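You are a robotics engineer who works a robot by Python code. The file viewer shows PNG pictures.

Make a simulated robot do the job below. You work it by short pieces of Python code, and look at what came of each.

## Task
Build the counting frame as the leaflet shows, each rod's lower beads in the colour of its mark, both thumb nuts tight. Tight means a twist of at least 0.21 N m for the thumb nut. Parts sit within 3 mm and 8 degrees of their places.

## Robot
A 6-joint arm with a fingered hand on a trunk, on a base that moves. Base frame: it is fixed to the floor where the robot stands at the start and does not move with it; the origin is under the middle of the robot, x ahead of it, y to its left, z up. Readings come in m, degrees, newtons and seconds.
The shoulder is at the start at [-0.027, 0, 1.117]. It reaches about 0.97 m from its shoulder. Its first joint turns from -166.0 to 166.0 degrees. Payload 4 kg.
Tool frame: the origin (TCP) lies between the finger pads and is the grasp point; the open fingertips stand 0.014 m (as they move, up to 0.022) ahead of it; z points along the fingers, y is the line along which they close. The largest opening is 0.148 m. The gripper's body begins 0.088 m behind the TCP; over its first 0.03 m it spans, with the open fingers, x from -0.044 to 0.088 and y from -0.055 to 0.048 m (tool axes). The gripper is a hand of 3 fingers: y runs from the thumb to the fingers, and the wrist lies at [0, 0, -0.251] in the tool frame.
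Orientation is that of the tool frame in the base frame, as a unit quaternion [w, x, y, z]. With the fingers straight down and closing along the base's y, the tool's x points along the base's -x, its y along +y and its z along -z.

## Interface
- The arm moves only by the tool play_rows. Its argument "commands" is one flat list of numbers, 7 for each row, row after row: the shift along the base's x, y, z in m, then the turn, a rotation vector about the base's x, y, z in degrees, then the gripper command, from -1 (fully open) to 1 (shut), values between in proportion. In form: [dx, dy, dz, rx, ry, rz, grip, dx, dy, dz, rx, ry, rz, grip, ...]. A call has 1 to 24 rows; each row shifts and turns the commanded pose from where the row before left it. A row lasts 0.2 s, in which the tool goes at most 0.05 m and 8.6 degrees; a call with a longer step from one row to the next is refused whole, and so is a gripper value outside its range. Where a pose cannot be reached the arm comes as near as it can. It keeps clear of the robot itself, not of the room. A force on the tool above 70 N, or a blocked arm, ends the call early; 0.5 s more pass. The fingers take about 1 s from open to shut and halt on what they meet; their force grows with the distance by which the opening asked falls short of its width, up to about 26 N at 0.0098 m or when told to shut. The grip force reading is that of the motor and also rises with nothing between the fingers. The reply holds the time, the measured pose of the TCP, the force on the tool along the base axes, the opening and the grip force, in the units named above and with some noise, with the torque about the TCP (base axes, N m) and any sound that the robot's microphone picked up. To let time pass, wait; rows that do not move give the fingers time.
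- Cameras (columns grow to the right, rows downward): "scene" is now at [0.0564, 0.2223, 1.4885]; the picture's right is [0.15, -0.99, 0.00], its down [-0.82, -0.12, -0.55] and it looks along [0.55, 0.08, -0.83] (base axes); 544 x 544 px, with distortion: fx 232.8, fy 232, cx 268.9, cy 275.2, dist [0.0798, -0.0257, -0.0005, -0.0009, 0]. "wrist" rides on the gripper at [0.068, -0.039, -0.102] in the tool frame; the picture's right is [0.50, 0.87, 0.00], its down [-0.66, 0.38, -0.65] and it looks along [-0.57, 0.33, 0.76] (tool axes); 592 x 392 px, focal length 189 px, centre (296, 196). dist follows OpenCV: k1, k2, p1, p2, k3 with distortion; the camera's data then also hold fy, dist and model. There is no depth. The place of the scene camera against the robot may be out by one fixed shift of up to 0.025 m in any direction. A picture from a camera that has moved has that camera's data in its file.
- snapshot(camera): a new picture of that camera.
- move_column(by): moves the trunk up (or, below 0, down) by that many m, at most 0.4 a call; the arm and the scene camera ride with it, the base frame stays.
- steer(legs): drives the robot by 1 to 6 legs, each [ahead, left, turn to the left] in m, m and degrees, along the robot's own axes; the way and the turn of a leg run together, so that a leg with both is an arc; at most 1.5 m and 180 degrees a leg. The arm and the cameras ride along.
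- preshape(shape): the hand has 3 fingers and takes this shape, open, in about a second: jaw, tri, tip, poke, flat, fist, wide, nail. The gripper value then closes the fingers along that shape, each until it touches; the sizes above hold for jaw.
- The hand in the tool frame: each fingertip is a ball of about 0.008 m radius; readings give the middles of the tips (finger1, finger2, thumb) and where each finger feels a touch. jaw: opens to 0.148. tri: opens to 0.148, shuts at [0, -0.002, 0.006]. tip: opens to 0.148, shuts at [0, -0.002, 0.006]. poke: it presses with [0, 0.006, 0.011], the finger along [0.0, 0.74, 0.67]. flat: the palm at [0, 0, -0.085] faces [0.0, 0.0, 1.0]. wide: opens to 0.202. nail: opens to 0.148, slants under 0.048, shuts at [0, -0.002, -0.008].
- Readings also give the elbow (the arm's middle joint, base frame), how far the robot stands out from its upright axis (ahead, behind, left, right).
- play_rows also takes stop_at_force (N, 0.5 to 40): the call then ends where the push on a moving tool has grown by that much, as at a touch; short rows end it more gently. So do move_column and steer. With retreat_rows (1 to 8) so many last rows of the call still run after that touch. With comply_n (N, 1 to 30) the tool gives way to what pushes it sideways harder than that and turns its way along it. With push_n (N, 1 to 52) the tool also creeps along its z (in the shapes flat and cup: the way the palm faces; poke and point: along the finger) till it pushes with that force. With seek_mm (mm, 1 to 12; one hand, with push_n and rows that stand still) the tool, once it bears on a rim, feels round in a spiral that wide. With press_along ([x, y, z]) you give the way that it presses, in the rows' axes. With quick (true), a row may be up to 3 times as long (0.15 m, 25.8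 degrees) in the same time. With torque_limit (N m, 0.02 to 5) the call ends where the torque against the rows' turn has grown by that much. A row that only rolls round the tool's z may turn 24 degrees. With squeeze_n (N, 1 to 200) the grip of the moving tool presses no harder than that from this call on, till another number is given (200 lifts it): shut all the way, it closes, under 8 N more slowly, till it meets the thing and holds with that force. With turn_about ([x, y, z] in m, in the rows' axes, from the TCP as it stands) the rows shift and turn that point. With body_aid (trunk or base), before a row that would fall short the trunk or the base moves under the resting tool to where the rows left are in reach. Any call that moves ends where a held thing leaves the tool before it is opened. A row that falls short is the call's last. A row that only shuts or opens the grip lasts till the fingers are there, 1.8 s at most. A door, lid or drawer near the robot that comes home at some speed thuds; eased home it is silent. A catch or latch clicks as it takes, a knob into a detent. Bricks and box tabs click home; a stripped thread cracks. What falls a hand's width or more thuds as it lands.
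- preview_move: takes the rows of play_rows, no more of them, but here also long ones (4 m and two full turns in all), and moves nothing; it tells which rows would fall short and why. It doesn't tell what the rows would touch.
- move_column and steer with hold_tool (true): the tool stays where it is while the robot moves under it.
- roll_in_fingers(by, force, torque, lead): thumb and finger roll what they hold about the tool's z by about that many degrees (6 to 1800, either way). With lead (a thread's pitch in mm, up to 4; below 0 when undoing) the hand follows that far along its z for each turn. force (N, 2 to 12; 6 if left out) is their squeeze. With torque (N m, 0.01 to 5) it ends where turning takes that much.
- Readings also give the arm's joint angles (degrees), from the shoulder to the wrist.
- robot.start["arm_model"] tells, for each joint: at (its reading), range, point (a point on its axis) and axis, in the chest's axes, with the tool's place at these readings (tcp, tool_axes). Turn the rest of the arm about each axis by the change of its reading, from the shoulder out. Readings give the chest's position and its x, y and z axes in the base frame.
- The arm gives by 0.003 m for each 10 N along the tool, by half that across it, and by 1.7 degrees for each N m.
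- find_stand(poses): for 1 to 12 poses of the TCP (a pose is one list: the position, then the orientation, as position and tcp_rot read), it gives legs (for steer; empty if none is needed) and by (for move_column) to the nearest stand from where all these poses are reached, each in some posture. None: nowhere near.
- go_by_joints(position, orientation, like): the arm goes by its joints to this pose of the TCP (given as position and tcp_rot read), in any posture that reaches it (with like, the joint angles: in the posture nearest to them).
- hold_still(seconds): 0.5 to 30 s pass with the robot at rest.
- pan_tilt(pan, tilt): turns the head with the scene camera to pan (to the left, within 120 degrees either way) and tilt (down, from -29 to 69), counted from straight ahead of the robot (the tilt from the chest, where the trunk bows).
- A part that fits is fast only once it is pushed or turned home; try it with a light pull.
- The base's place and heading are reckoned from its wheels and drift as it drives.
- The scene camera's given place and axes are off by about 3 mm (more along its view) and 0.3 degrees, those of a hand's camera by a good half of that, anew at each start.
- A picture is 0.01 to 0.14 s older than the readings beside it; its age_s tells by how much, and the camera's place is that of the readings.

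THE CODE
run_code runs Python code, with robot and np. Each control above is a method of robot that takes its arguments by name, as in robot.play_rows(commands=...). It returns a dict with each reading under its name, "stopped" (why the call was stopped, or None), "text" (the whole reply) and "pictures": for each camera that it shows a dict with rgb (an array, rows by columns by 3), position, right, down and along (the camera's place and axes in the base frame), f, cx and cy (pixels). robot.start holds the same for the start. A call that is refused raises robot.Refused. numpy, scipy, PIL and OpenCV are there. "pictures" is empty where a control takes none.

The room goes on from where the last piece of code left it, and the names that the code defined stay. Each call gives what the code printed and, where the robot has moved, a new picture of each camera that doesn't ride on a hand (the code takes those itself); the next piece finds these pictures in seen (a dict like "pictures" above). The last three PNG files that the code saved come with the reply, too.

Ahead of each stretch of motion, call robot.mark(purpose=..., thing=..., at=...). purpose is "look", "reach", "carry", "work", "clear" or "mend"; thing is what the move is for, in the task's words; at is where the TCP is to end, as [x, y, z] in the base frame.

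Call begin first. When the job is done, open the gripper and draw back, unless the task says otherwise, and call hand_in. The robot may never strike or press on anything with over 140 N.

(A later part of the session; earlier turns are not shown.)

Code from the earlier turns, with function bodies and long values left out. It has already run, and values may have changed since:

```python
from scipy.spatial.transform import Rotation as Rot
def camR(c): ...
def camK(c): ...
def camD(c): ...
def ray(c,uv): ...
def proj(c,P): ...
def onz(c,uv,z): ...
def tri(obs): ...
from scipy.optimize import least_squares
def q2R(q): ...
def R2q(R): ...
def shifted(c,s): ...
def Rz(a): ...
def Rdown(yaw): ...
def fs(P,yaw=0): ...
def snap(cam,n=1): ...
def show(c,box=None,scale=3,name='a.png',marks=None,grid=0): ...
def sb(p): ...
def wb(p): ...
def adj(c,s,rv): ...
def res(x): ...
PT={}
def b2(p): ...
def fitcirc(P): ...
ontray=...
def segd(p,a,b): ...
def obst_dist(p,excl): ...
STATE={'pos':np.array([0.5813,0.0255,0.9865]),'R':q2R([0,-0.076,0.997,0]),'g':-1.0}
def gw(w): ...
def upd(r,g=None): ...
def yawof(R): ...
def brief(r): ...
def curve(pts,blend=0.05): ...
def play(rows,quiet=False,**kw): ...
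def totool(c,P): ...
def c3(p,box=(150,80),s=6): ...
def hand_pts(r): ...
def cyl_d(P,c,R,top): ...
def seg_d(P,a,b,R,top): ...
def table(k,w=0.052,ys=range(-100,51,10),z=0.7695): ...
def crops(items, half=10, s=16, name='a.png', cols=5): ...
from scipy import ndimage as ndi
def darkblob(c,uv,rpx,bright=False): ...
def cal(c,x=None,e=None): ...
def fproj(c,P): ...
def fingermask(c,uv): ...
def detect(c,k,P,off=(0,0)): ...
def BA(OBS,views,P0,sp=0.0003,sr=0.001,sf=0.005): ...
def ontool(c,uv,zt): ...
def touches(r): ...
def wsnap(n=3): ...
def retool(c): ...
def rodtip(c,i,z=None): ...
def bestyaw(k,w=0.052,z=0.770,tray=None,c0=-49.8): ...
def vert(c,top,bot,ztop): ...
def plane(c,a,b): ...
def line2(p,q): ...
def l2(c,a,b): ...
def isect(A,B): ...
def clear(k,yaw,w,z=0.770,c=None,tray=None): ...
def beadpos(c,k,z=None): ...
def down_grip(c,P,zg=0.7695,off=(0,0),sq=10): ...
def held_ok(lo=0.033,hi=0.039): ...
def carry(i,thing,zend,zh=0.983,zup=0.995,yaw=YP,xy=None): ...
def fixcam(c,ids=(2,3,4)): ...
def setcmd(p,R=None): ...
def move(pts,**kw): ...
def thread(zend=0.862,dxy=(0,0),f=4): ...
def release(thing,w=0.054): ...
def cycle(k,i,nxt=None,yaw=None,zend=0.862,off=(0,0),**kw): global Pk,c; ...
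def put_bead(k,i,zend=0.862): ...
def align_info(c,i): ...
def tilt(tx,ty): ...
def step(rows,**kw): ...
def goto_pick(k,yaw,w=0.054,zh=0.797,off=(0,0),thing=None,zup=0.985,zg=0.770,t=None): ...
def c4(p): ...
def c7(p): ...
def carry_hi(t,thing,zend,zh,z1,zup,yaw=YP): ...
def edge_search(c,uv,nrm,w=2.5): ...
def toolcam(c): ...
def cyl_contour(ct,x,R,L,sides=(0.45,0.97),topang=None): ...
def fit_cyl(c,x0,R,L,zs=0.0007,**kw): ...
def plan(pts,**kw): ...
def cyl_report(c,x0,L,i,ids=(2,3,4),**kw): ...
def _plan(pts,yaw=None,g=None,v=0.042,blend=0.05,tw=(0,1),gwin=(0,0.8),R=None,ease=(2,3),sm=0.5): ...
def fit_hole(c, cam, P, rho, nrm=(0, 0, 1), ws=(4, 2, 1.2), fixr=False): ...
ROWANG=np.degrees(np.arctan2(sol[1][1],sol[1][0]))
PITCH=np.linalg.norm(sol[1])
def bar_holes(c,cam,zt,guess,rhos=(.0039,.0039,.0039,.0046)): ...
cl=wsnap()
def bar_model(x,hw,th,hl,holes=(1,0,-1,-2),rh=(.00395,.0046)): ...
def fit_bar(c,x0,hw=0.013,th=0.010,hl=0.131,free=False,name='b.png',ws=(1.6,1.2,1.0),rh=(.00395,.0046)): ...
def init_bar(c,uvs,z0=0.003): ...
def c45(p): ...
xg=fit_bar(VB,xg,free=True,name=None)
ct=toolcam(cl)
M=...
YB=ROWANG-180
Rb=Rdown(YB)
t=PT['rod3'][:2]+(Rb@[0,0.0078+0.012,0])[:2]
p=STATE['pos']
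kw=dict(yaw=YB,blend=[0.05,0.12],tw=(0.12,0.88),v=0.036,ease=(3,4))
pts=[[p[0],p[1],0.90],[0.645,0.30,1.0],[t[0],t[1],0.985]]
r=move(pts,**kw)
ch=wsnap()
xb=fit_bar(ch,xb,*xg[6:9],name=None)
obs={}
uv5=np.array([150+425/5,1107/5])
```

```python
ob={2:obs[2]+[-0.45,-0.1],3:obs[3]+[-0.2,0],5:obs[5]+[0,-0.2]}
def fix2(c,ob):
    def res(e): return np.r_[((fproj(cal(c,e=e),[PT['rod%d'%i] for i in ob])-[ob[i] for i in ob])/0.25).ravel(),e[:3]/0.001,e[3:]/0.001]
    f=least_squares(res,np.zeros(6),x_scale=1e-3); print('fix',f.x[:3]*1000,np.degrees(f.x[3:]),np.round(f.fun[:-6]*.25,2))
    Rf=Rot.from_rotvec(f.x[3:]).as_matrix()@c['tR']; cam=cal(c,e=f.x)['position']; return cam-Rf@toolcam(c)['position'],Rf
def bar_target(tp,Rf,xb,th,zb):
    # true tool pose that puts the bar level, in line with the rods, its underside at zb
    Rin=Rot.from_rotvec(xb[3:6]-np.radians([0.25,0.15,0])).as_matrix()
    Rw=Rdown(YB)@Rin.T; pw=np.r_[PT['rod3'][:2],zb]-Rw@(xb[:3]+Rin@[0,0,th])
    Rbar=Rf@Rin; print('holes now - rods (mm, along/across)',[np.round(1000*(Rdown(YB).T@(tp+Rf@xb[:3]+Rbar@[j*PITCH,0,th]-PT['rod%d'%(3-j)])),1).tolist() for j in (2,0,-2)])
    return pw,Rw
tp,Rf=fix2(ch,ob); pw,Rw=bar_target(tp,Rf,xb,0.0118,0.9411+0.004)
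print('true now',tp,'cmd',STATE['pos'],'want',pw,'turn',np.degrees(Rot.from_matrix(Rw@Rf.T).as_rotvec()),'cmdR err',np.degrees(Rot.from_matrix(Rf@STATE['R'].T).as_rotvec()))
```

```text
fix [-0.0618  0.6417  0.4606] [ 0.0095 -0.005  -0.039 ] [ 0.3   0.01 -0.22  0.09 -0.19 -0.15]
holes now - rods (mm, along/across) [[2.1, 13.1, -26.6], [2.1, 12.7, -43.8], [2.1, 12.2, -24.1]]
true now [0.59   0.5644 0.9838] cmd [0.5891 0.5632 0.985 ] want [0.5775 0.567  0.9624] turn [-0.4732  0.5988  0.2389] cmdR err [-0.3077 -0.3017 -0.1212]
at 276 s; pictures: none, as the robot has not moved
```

```python
def truecam(c,tp,Rf):
    ct=toolcam(c); d=dict(ct); d['position']=tp+Rf@ct['position']
    for k in ('right','down','along'): d[k]=Rf@ct[k]
    return d
def sample(c,uv,sig=0.6):
    im=ndi.gaussian_filter(c['rgbf'],(sig,sig,0)); return np.array([ndi.map_coordinates(im[:,:,k],[uv[:,1]-.5,uv[:,0]-.5],order=3,mode='nearest') for k in range(3)]).T
REF={'c':ch,'cam':truecam(ch,tp,Rf)}
cs=np.array([onz(REF['cam'],np.array([150,0])+np.array(p)/5,0.773) for p in [(675,62),(737,112),(505,650),(453,621)]])
print([np.round(Rdown(YB).T@(q-PT['rod3']),4) for q in cs])
gx,gy=np.meshgrid(np.arange(-0.080,0.0805,0.0008),np.arange(-0.0475,-0.0235,0.0008))
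GRID=np.r_[PT['rod3'][:2],0.773]+np.c_[gx.ravel(),gy.ravel(),0*gx.ravel()]@Rdown(YB).T
REF['I']=sample(ch,fproj(REF['cam'],GRID))
def fix_labels(c,mask=None):
    G=GRID if mask is None else GRID[mask]; I0=REF['I'] if mask is None else REF['I'][mask]
    e=np.zeros(6)
    for sig in (1.5,0.6):
        im=[ndi.spline_filter(ndi.gaussian_filter(c['rgbf'][:,:,k],sig)) for k in range(3)]
        I0=sample(REF['c'],fproj(REF['cam'],G),sig)
        def res(e):
            uv=fproj(cal(c,e=e),G); out=[]
            for k in range(3):
                v=ndi.map_coordinates(im[k],[uv[:,1]-.5,uv[:,0]-.5],order=3,prefilter=False,mode='nearest'); A=np.c_[v,np.ones(len(v))]
                out.append((A@np.linalg.lstsq(A,I0[:,k],rcond=None)[0]-I0[:,k])/8)
            return np.r_[np.concatenate(out),e[:3]/0.001*6,e[3:]/0.0005*6]
        f=least_squares(res,e,x_scale=1e-3,diff_step=None,loss='soft_l1'); e=f.x
    print('label fix',e[:3]*1000,np.degrees(e[3:]),'rms',np.sqrt(np.mean(f.fun[:-6]**2))*8)
    Rf=Rot.from_rotvec(e[3:]).as_matrix()@c['tR']; cam=cal(c,e=e)['position']; return cam-Rf@toolcam(c)['position'],Rf
show(ch,(200,0,350,160),7,'b.png',marks=fproj(REF['cam'],GRID[::37]))
pc=STATE['pos']+(pw-tp); Rc=Rw@Rf.T@STATE['R']
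r=move([[pc[0],pc[1],0.974],pc],R=Rc,v=0.012,blend=0.007,ease=(1,1),tw=(0,0.7));print(r['fingertips'])
c=wsnap();xb=fit_bar(c,xb,*xg[6:9],name=None);tp,Rf=fix_labels(c);pw,Rw=bar_target(tp,Rf,xb,0.0118,0.9451)
print('shift',(pw-tp)*1000,'turn',np.degrees(Rot.from_matrix(Rw@Rf.T).as_rotvec()))
tc=truecam(c,tp,Rf);show(c,(150,0,450,280),5,'a.png',marks=fproj(tc,[np.r_[PT['rod%d'%j][:2],z] for j in (1,2,3,4,5) for z in np.arange(0.845,0.93,0.01)]))
```

```text
[array([ 0.077 , -0.0405,  0.1496]), array([ 0.0767, -0.0233,  0.1496]), array([-0.0777, -0.0241,  0.1496]), array([-0.077 , -0.0425,  0.1496])]
t 277.5 pos [0.575, 0.5663, 0.9616] yaw -110.0 z [-0.01 -0.01] F [0.4, 0.9, -0.1] M [-0.01, 0.01, -0.02] w 0.0342 gf 0.8 stop None ['touch: [[0.0192, 0.0063, 0.005], [-0.0204, 0.0065, 0.005], [-0.0003, -0.0194, 0.0064]]', "joints allow a turn about the tool's z of: [100.0, -240.0]"]
[[0.019, 0.0135, 0.0046], [-0.0206, 0.0125, 0.0045], [0.0002, -0.0275, 0.0054]]
bar mm [ 0.4723 -7.9352  5.7538] deg [ 0.9696  0.566  -0.1675] dims [ 12.9073  11.7933 130.1672] rms [0.17 0.06 0.06 0.08 0.17] 105 / 105
label fix [-0.448  -0.0545  0.2494] [-0.0011  0.0009 -0.0316] rms 5.408360106682612
holes now - rods (mm, along/across) [[-1.7, -2.6, -3.2], [-1.7, -1.9, -22.3], [-1.7, -1.2, -4.4]]
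shift [2.0577 0.896  0.3341] turn [-0.0142 -0.9719 -0.3797]
at 278 s; pictures: scene, b.png, a.png
```

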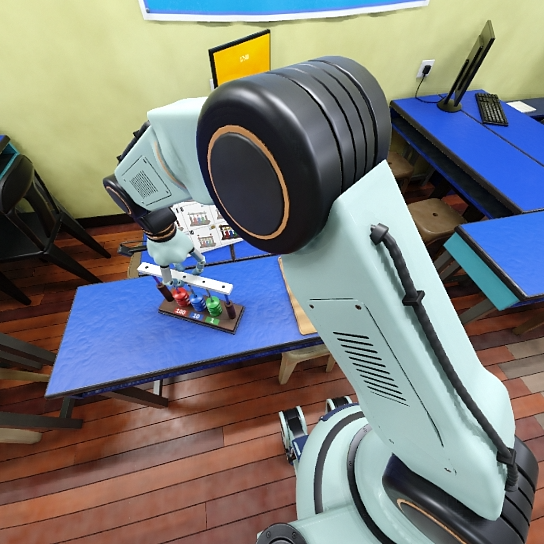

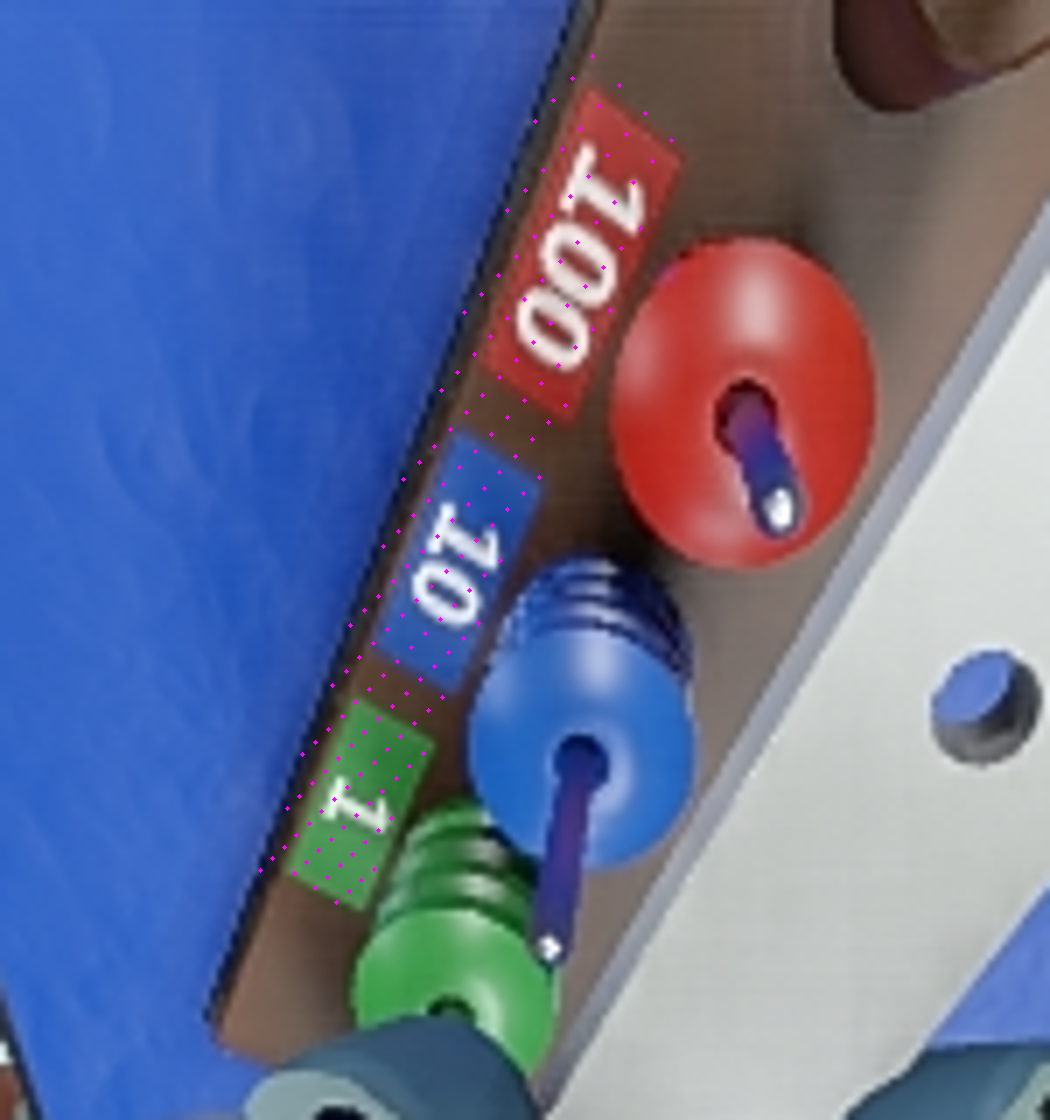

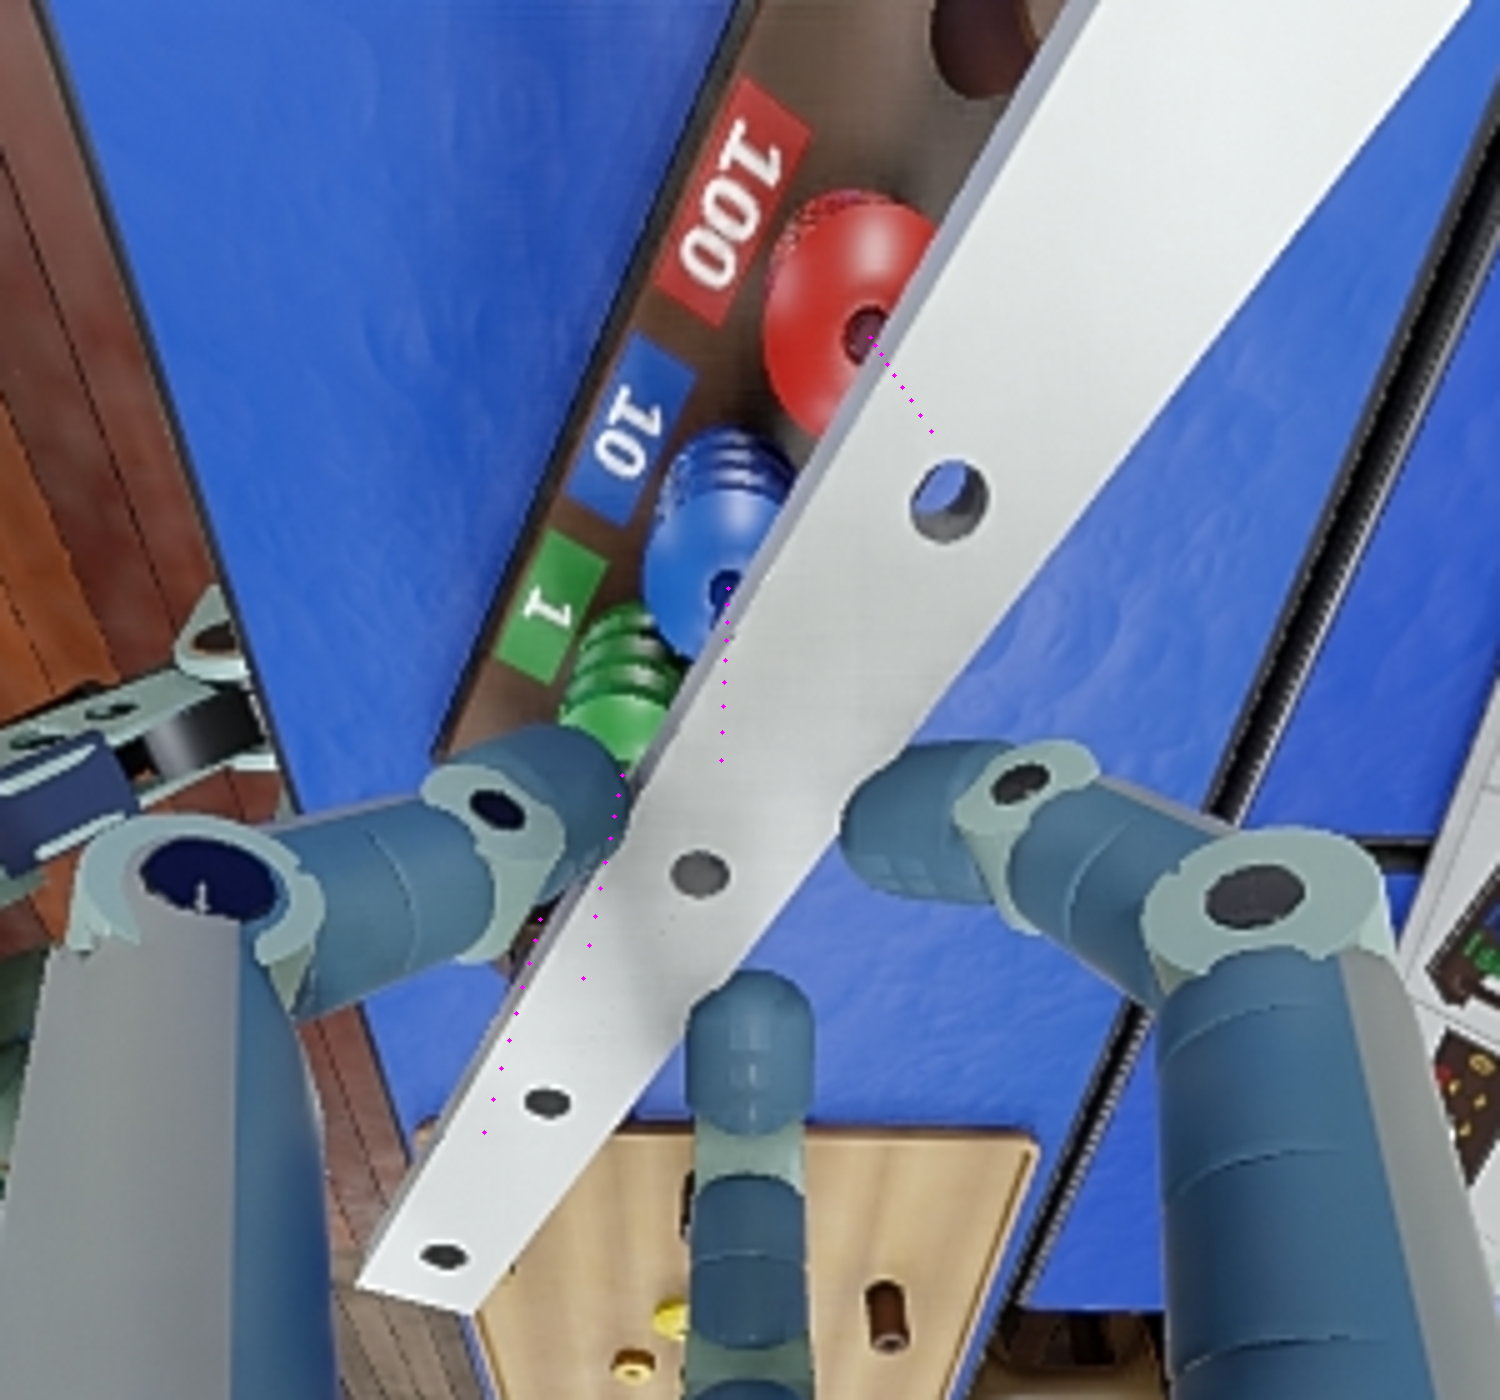

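```python
print('true',tp,'cmd',STATE['pos'])
d=Rdown(YB)@np.array([0.0017,0.0019,0]);g=STATE['g']
r=step([[d[0],d[1],-0.0005,0,0,-0.37,g],[0,0,-0.001,0,0,0,g],[0,0,-0.0025,0,0,0,g],[0,0,-0.003,0,0,0,g]]);print(r['fingertips'])
def check_bar(th=0.0118,dims=None,zb=0.9451,pic=True):
    global c,xb,tp,Rf,pw,Rw
    c=wsnap();xb=fit_bar(c,xb,*(xg[6:9] if dims is None else dims),name=None,ws=(3,1.6,1.0));tp,Rf=fix_labels(c);pw,Rw=bar_target(tp,Rf,xb,th,zb)
    print('true',tp,'cmd',STATE['pos'])
    if pic:
        ct=toolcam(c);P,_,_=bar_model(xb,*xb[6:9]);show(c,(150,0,450,280),5,'a.png',marks=fproj(ct,P))
check_bar()
```

```text
true [0.5756 0.566  0.9624] cmd [0.5766 0.5657 0.9636]
t 278.8 pos [0.5789, 0.5672, 0.9564] yaw -110.4 z [-0.011 -0.012] F [-1.1, -0.4, -0.2] M [0.01, 0.0, -0.02] w 0.0352 gf 3.3 stop None ['touch: [[0.0202, 0.0064, 0.0048], [-0.0196, 0.0064, 0.0069], [0.0, -0.0199, 0.0071]]', "joints allow a turn about the tool's z of: [100.0, -240.0]"]
[[0.0195, 0.0125, 0.0055], [-0.0206, 0.0125, 0.0045], [0.0002, -0.0275, 0.0054]]
bar mm [ 0.2631 -7.9409  5.9662] deg [ 3.      2.2592 -0.1859] dims [ 12.9073  11.7935 130.1672] rms [0.16 0.09 0.1  0.08 0.06] 105 / 105
label fix [ 1.8311 -0.4573  0.8415] [-0.001  -0.0006  0.115 ] rms 4.715968348012723
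holes now - rods (mm, along/across) [[0.9, 1.6, 0.3], [1.0, 1.2, -15.7], [1.0, 0.9, 5.2]]
true [0.5798 0.5671 0.9561] cmd [0.579  0.5667 0.9566]
at 279 s; pictures: scene, a.png
```

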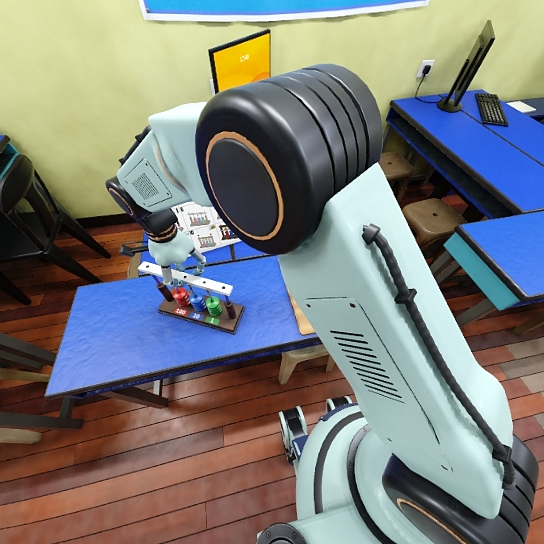

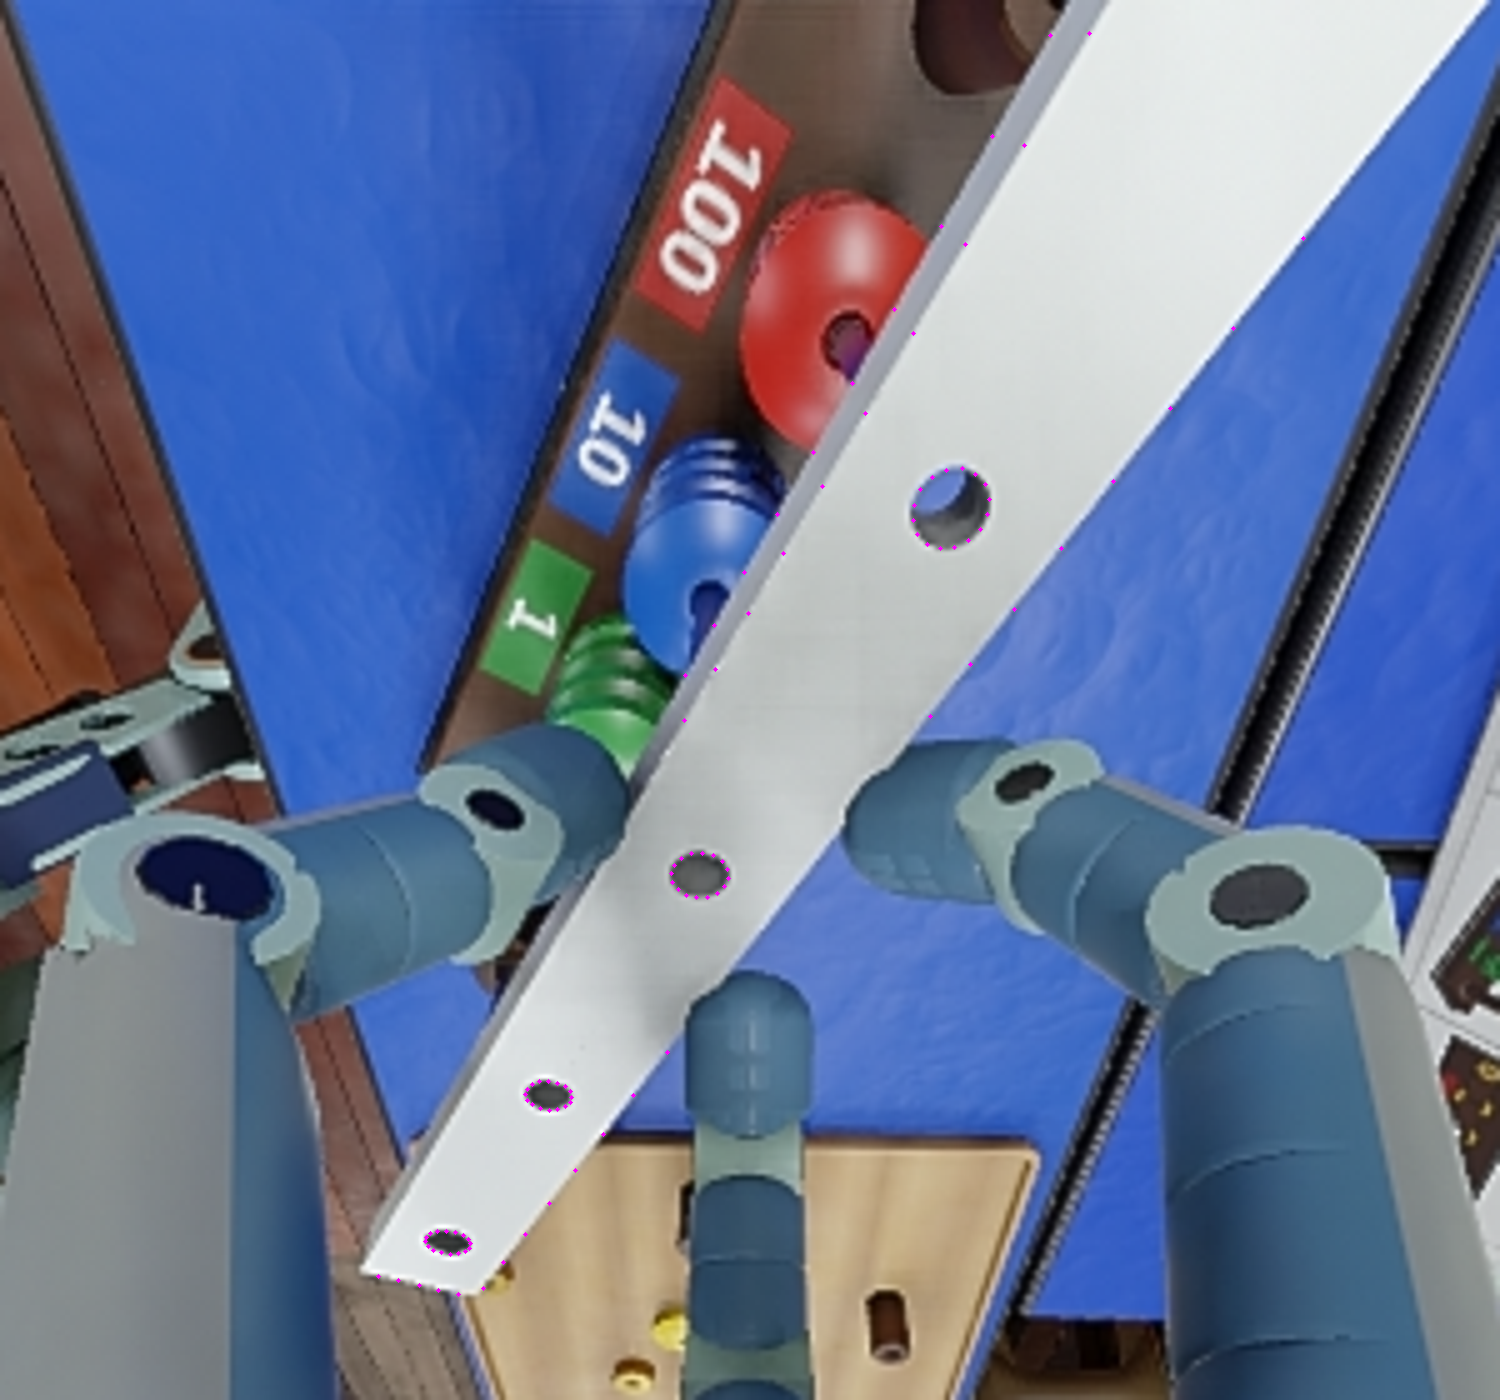

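```python
d=Rdown(YB)@np.array([-0.0006,-0.0008,0]);g=STATE['g']
r=step([[d[0],d[1],0,0,0,0.2,g],[0,0,-0.0015,0,0,0,g]]);print(r['fingertips'])
check_bar()
```

```text
t 279.7 pos [0.5777, 0.5669, 0.9527] yaw -110.4 z [-0.011 -0.012] F [-0.4, 0.1, -0.8] M [-0.03, 0.0, 0.01] w 0.0346 gf 1.1 stop None ['touch: [[0.0187, 0.0059, 0.0062], [-0.0199, 0.0053, 0.0068], [0.0005, -0.0197, 0.0068]]', "joints allow a turn about the tool's z of: [100.0, -240.0]"]
[[0.019, 0.0123, 0.0048], [-0.0206, 0.0125, 0.0045], [0.0006, -0.0259, 0.0057]]
bar mm [ 0.4056 -7.685   6.2078] deg [ 2.5595  1.9403 -0.367 ] dims [ 12.9073  11.7933 130.1672] rms [0.18 0.11 0.11 0.12 0.19] 105 / 105
label fix [-0.0337  0.6308  0.3147] [0.0006 0.0002 0.0137] rms 4.8462977609323366
holes now - rods (mm, along/across) [[-0.1, 0.4, 3.7], [-0.1, 0.5, -13.1], [-0.1, 0.6, 7.2]]
true [0.5784 0.5664 0.9537] cmd [0.578  0.5664 0.9551]
at 280 s; pictures: scene, a.png
```

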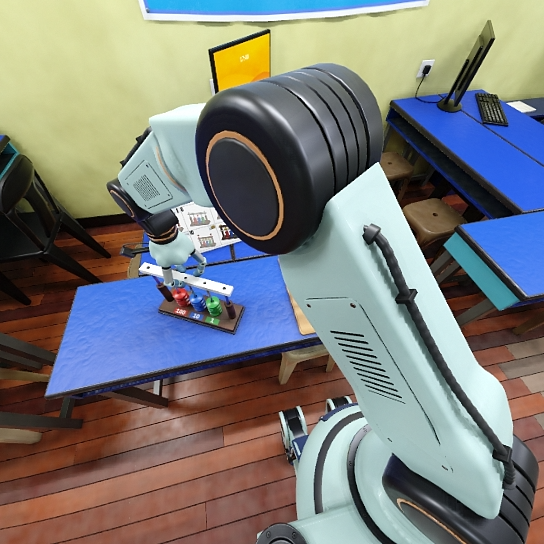

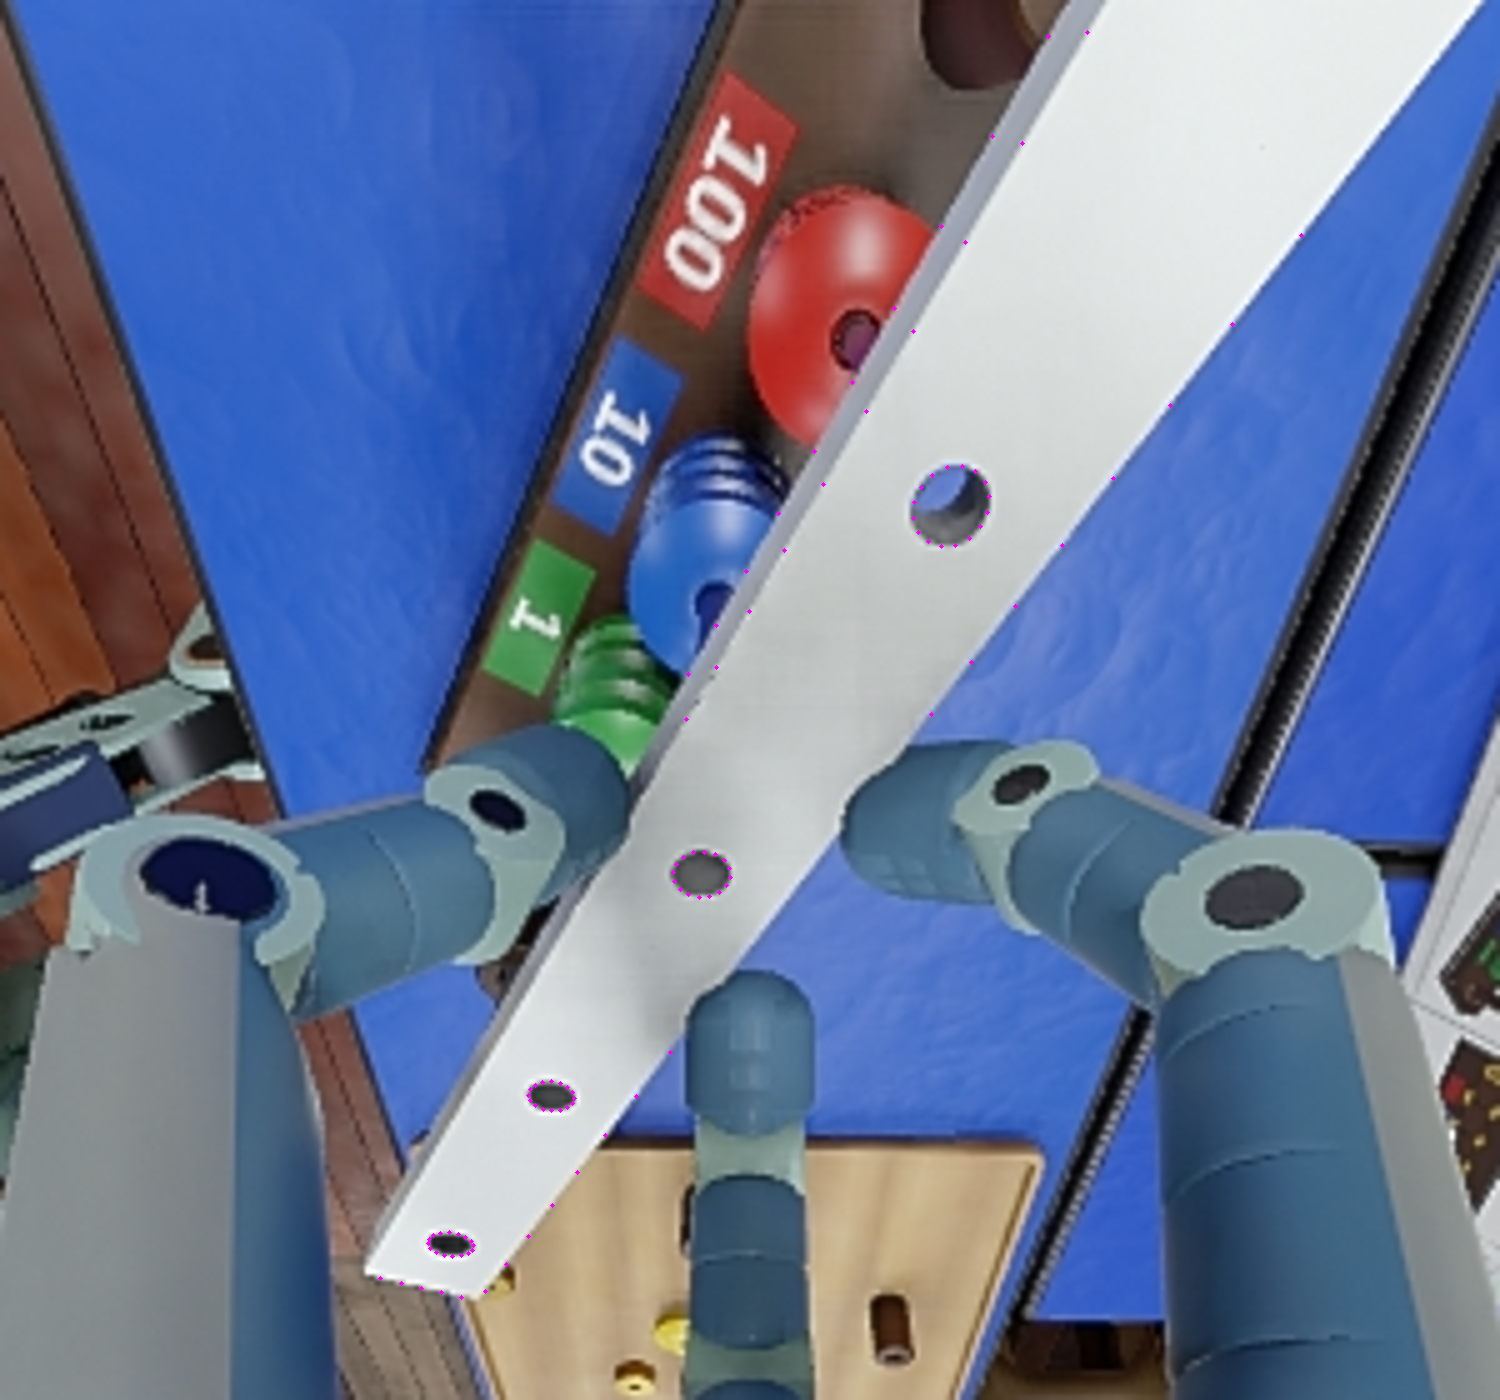

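```python
rows=np.zeros((15,7));rows[:,6]=g;rows[:,2]=-0.0052;rows[-3:,2]=-0.004;rows[:2,3:5]=[-0.4,0.14]
p0=STATE['pos'].copy();R0c=STATE['R'].copy()
r=step(rows,stop_at_force=4);print(r['fingertips'])
if r['stopped']: setcmd(np.r_[p0[:2],r['position'][2]],Rot.from_rotvec(np.radians([-0.8,0.28,0])).as_matrix()@R0c)
c=wsnap();show(c,None,3,'a.png')
S=snap('scene',2);show(S,(130,230,260,345),9,'b.png')
```

```text
t 283.3 pos [0.5776, 0.5686, 0.8808] yaw -110.4 z [-0.009 -0.018] F [-0.9, 0.4, 3.0] M [0.04, 0.03, -0.01] w 0.0351 gf 1.8 stop None ['touch: [[0.0194, 0.0063, 0.0052], [-0.0187, 0.0064, 0.0053], [0.0003, -0.0194, 0.0063]]', "joints allow a turn about the tool's z of: [100.0, -240.0]"]
[[0.0186, 0.0118, 0.0051], [-0.0181, 0.012, 0.0044], [0.0003, -0.027, 0.0061]]
at 283 s; pictures: scene, a.png, b.png
```

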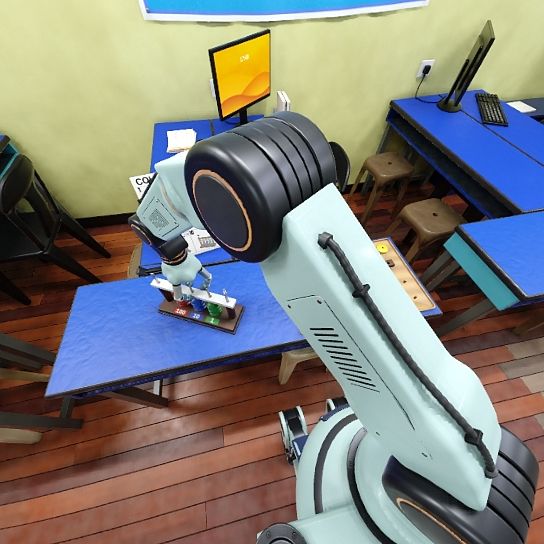

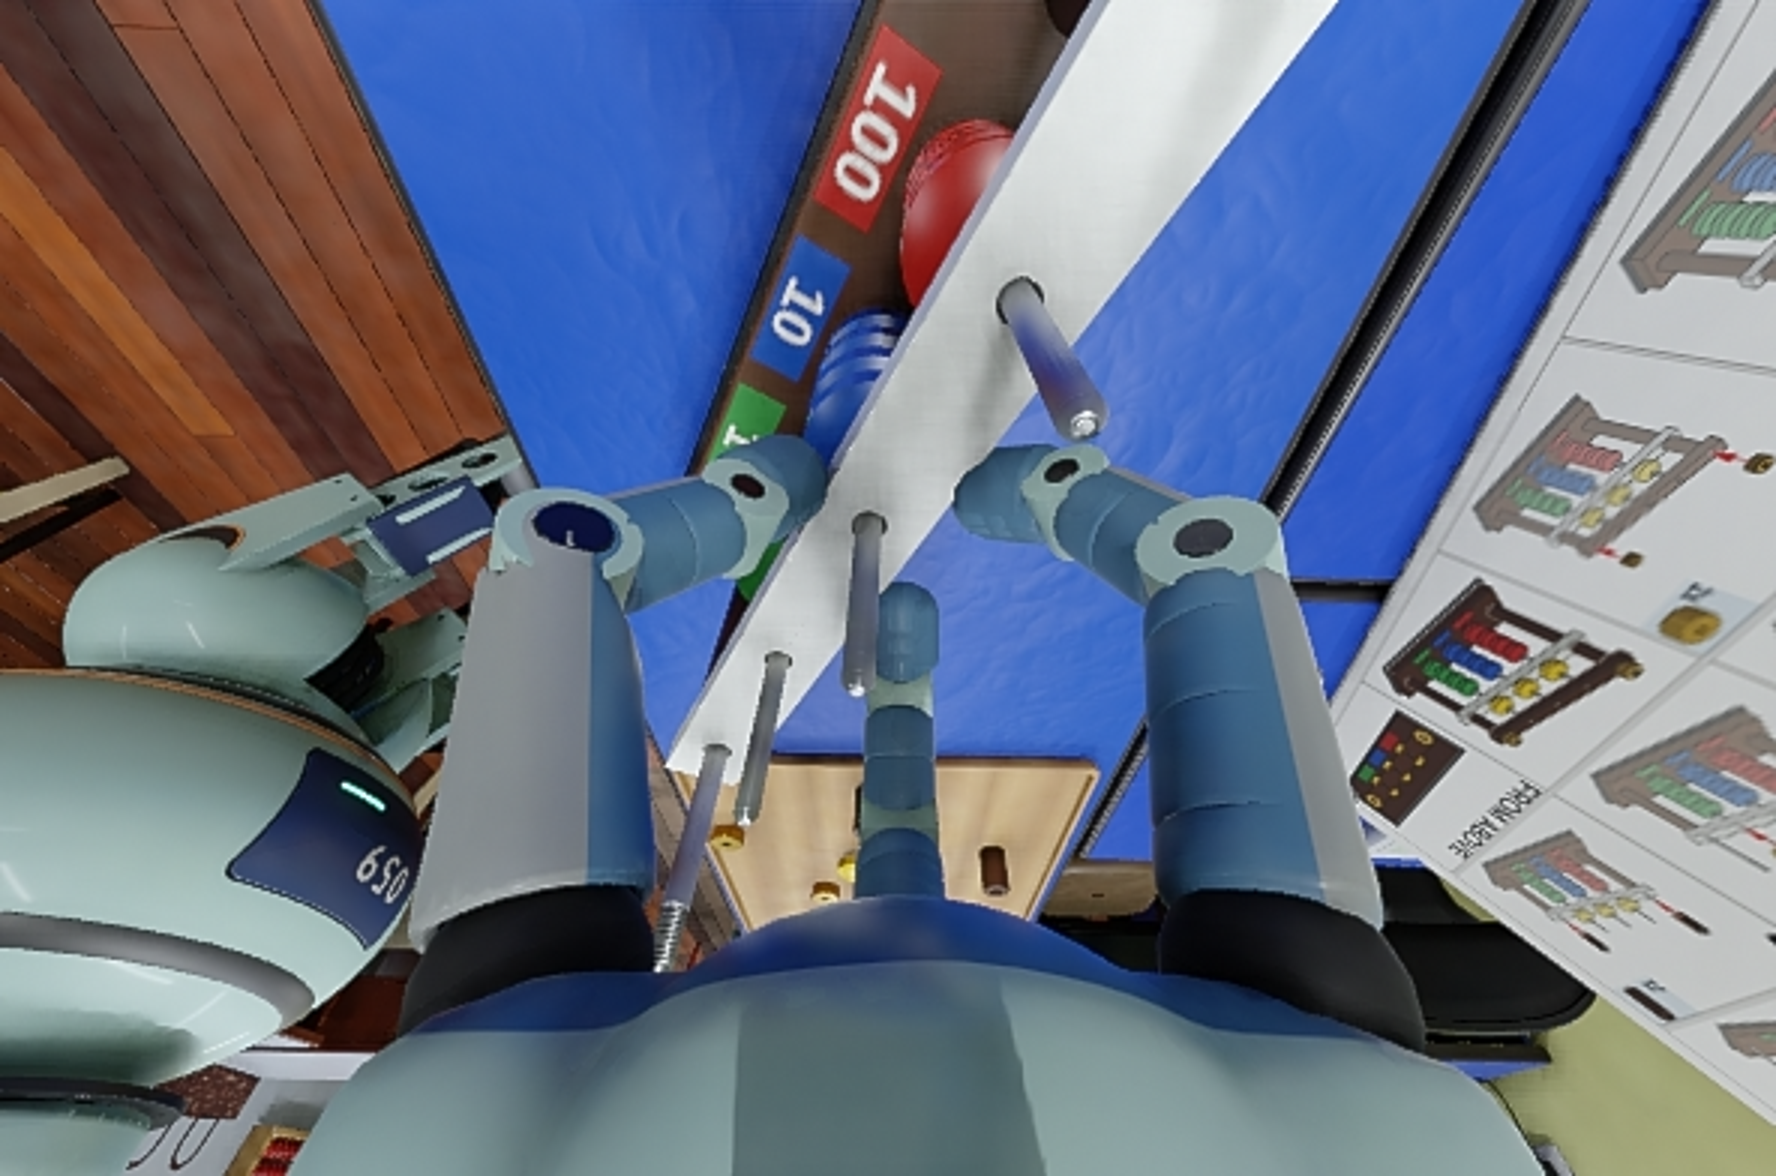

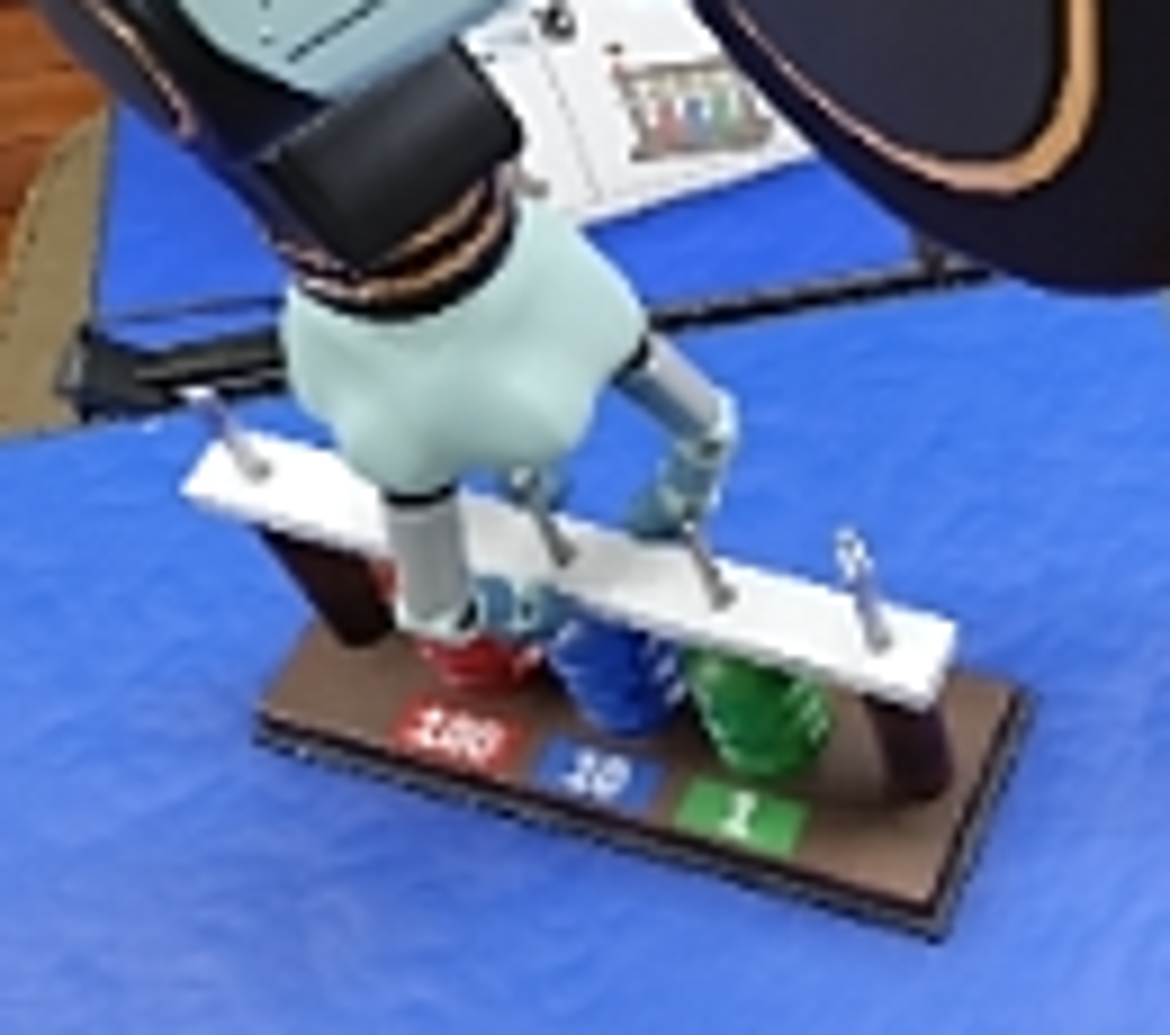

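```python
cr=release('white beam',0.054)
HB=np.array([0.0,0.0])
for k in ('yL','yM','yB'): print(k,[(y,round(clear(k,y,0.052)[0]*1000,1),clear(k,y,0.052)[1]) for y in range(-100,-30,10)])
c,Pk=goto_pick('yL',-68,w=0.054)
```

```text
t 284.6 pos [0.5778, 0.5675, 0.8781] yaw -110.5 z [-0.012 -0.018] F [-0.4, -0.6, 0.5] M [-0.01, -0.01, 0.01] w 0.0543 gf 0.0 stop None ['mean force: [-0.3, 0.1, 0.79]', "joints allow a turn about the tool's z of: [100.0, -240.0]"]
yL [(-100, np.float64(9.9), 'T'), (-90, np.float64(12.2), 'yM'), (-80, np.float64(15.0), 'T'), (-70, np.float64(9.2), 'T'), (-60, np.float64(4.9), 'T'), (-50, np.float64(1.5), 'T'), (-40, np.float64(-0.5), 'T')]
yM [(-100, np.float64(-6.2), 'nM'), (-90, np.float64(-5.6), 'nM'), (-80, np.float64(-1.9), 'nM'), (-70, np.float64(-1.1), 'T'), (-60, np.float64(-4.5), 'T'), (-50, np.float64(-7.7), 'T'), (-40, np.float64(-7.9), 'T')]
yB [(-100, np.float64(1.8), 'rim1'), (-90, np.float64(3.2), 'rim1'), (-80, np.float64(5.5), 'rim1'), (-70, np.float64(5.3), 'rim0'), (-60, np.float64(1.7), 'rim0'), (-50, np.float64(-1.0), 'rim0'), (-40, np.float64(-2.8), 'rim0')]
t 288.6 pos [0.6224, 0.0988, 0.7976] yaw -68.1 z [0. 0.] F [0.0, 0.5, -0.5] M [-0.04, -0.01, -0.01] w 0.0545 gf 0.0 stop None ["joints allow a turn about the tool's z of: [200.0, -140.0]"]
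seen [0.6249 0.1005 0.7704] expected [0.624  0.1003 0.7704] tool [0.6234 0.0997 0.7959]
at 289 s; pictures: scene, c.png, a.png
```

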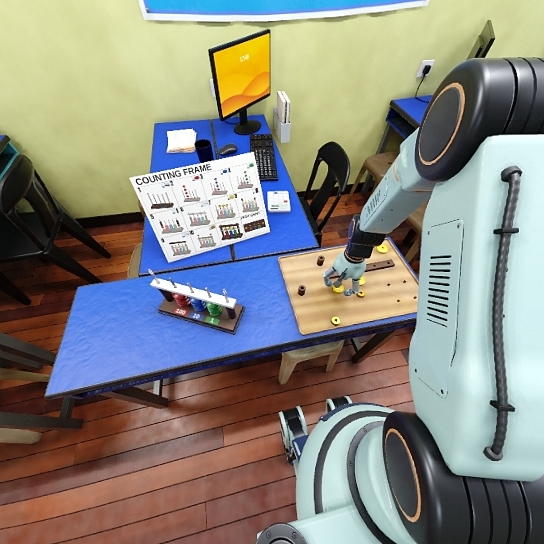

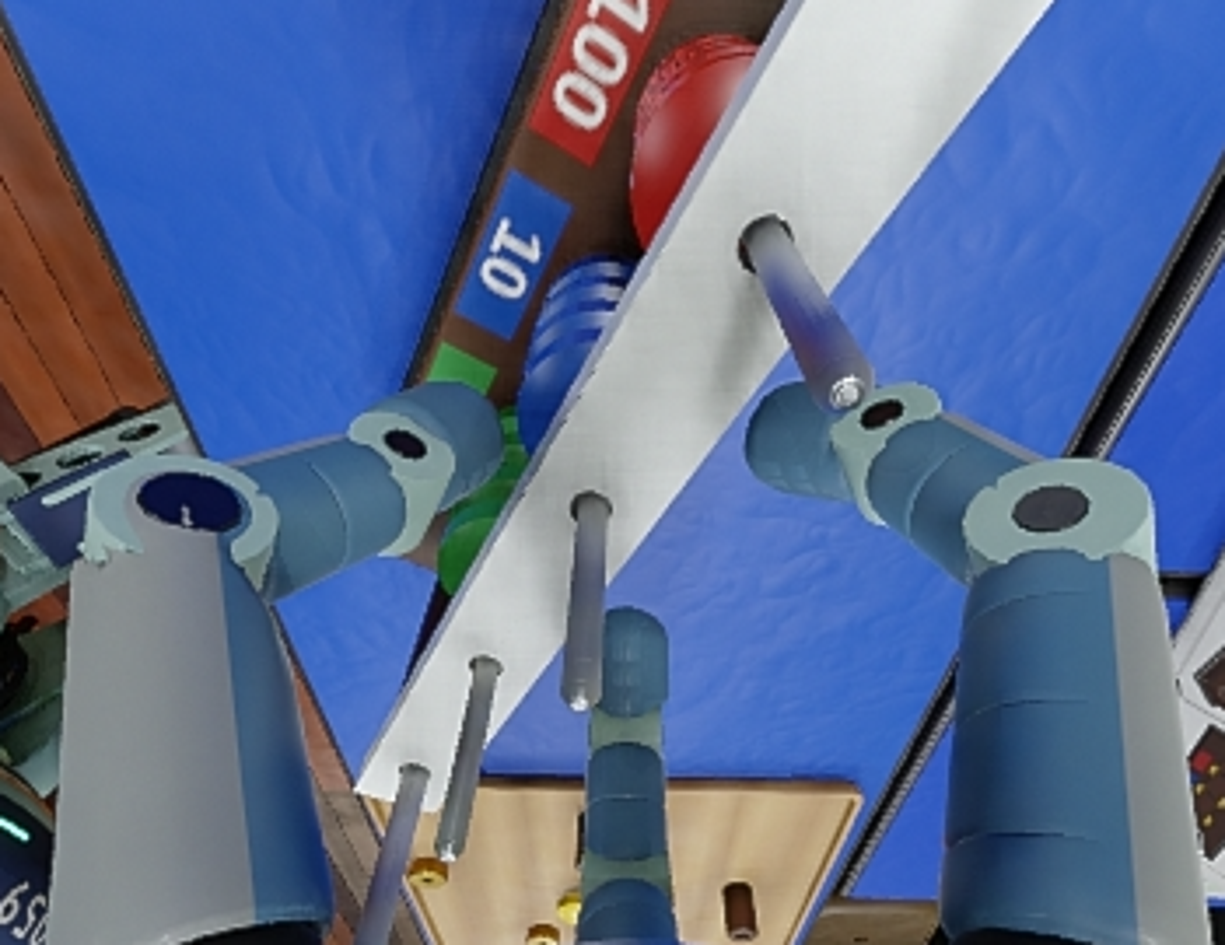

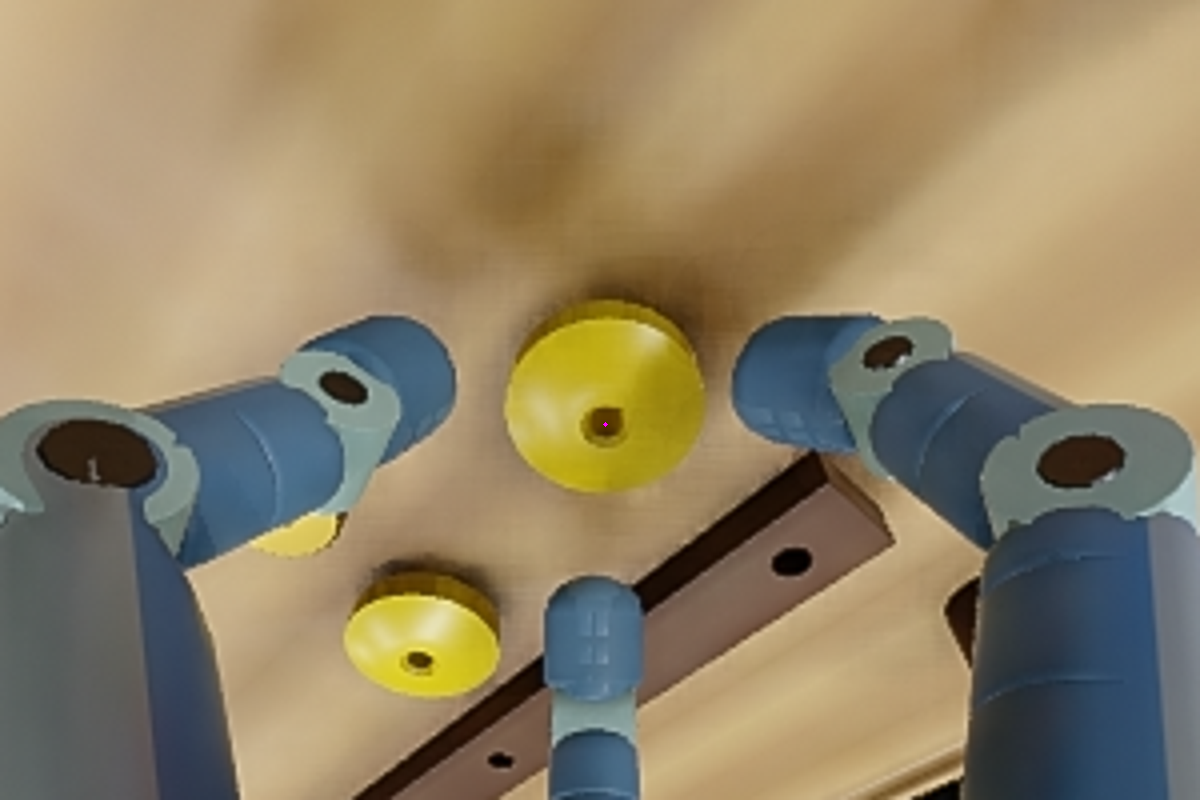

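```python
cg=down_grip(c,Pk)
if cg is not None and held_ok():
    ontray.discard('yL'); ch=carry(2,'yellow bead',0.893,xy=PT['rod2'][:2]+[-0.0003,0.0003]); tp,d=align_info(ch,2)
```

```text
t 290.6 pos [0.6241, 0.1008, 0.7702] yaw -68.1 z [0.003 0.001] F [-0.4, 1.1, 1.1] M [0.01, 0.0, 0.01] w 0.0546 gf 0.0 stop stopped in row 5: the force on the tool changed by as much as was asked; the commanded pose now lies on the row's line, as far along as the tool got ['touch: [[0.03, 0.0147, 0.0151], -, -]', "joints allow a turn about the tool's z of: [200.0, -140.0]", "stopped in row 5: the force on the tool changed by as much as was asked; the commanded pose now lies on the row's line, as far along as the tool got"]
t 291.9 pos [0.624, 0.1007, 0.7701] yaw -68.1 z [0.003 0.001] F [-0.1, 0.5, -0.1] M [0.03, 0.02, -0.03] w 0.0354 gf 8.2 stop None ['mean force: [-0.26, 0.12, 1.26]', 'touch: [[0.0159, 0.0088, 0.0047], [-0.0195, 0.0092, 0.0054], [-0.0011, -0.0188, 0.0061]]', "joints allow a turn about the tool's z of: [200.0, -140.0]"]
[[0.0159, 0.0088, 0.0047], [-0.0195, 0.0092, 0.0054], [-0.0011, -0.0188, 0.0061]] [[0.0212, 0.0127, 0.0049], [-0.0227, 0.0129, 0.0066], [0.0003, -0.0246, 0.0059]]
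t 295.8 pos [0.5878, 0.6226, 0.9841] yaw -50.2 z [ 0.001 -0.003] F [0.3, 0.7, -0.6] M [0.0, -0.02, 0.0] w 0.0349 gf 10.1 stop None ['touch: [[0.0159, 0.0082, 0.0049], [-0.0192, 0.0093, 0.006], [-0.0009, -0.0193, 0.0064]]', "joints allow a turn about the tool's z of: [160.0, -180.0]"]
cam fix [0.4783 0.1809 0.1619] [-0.    0.21  0.04 -0.02 -0.02 -0.17] 3 hole [298.5061 186.6545] [-0.9512 -0.3363 -0.8333] touch centre [-1.9178  0.2034] shift [-0.0925 -0.0816]
at 296 s; pictures: scene, b.png
```

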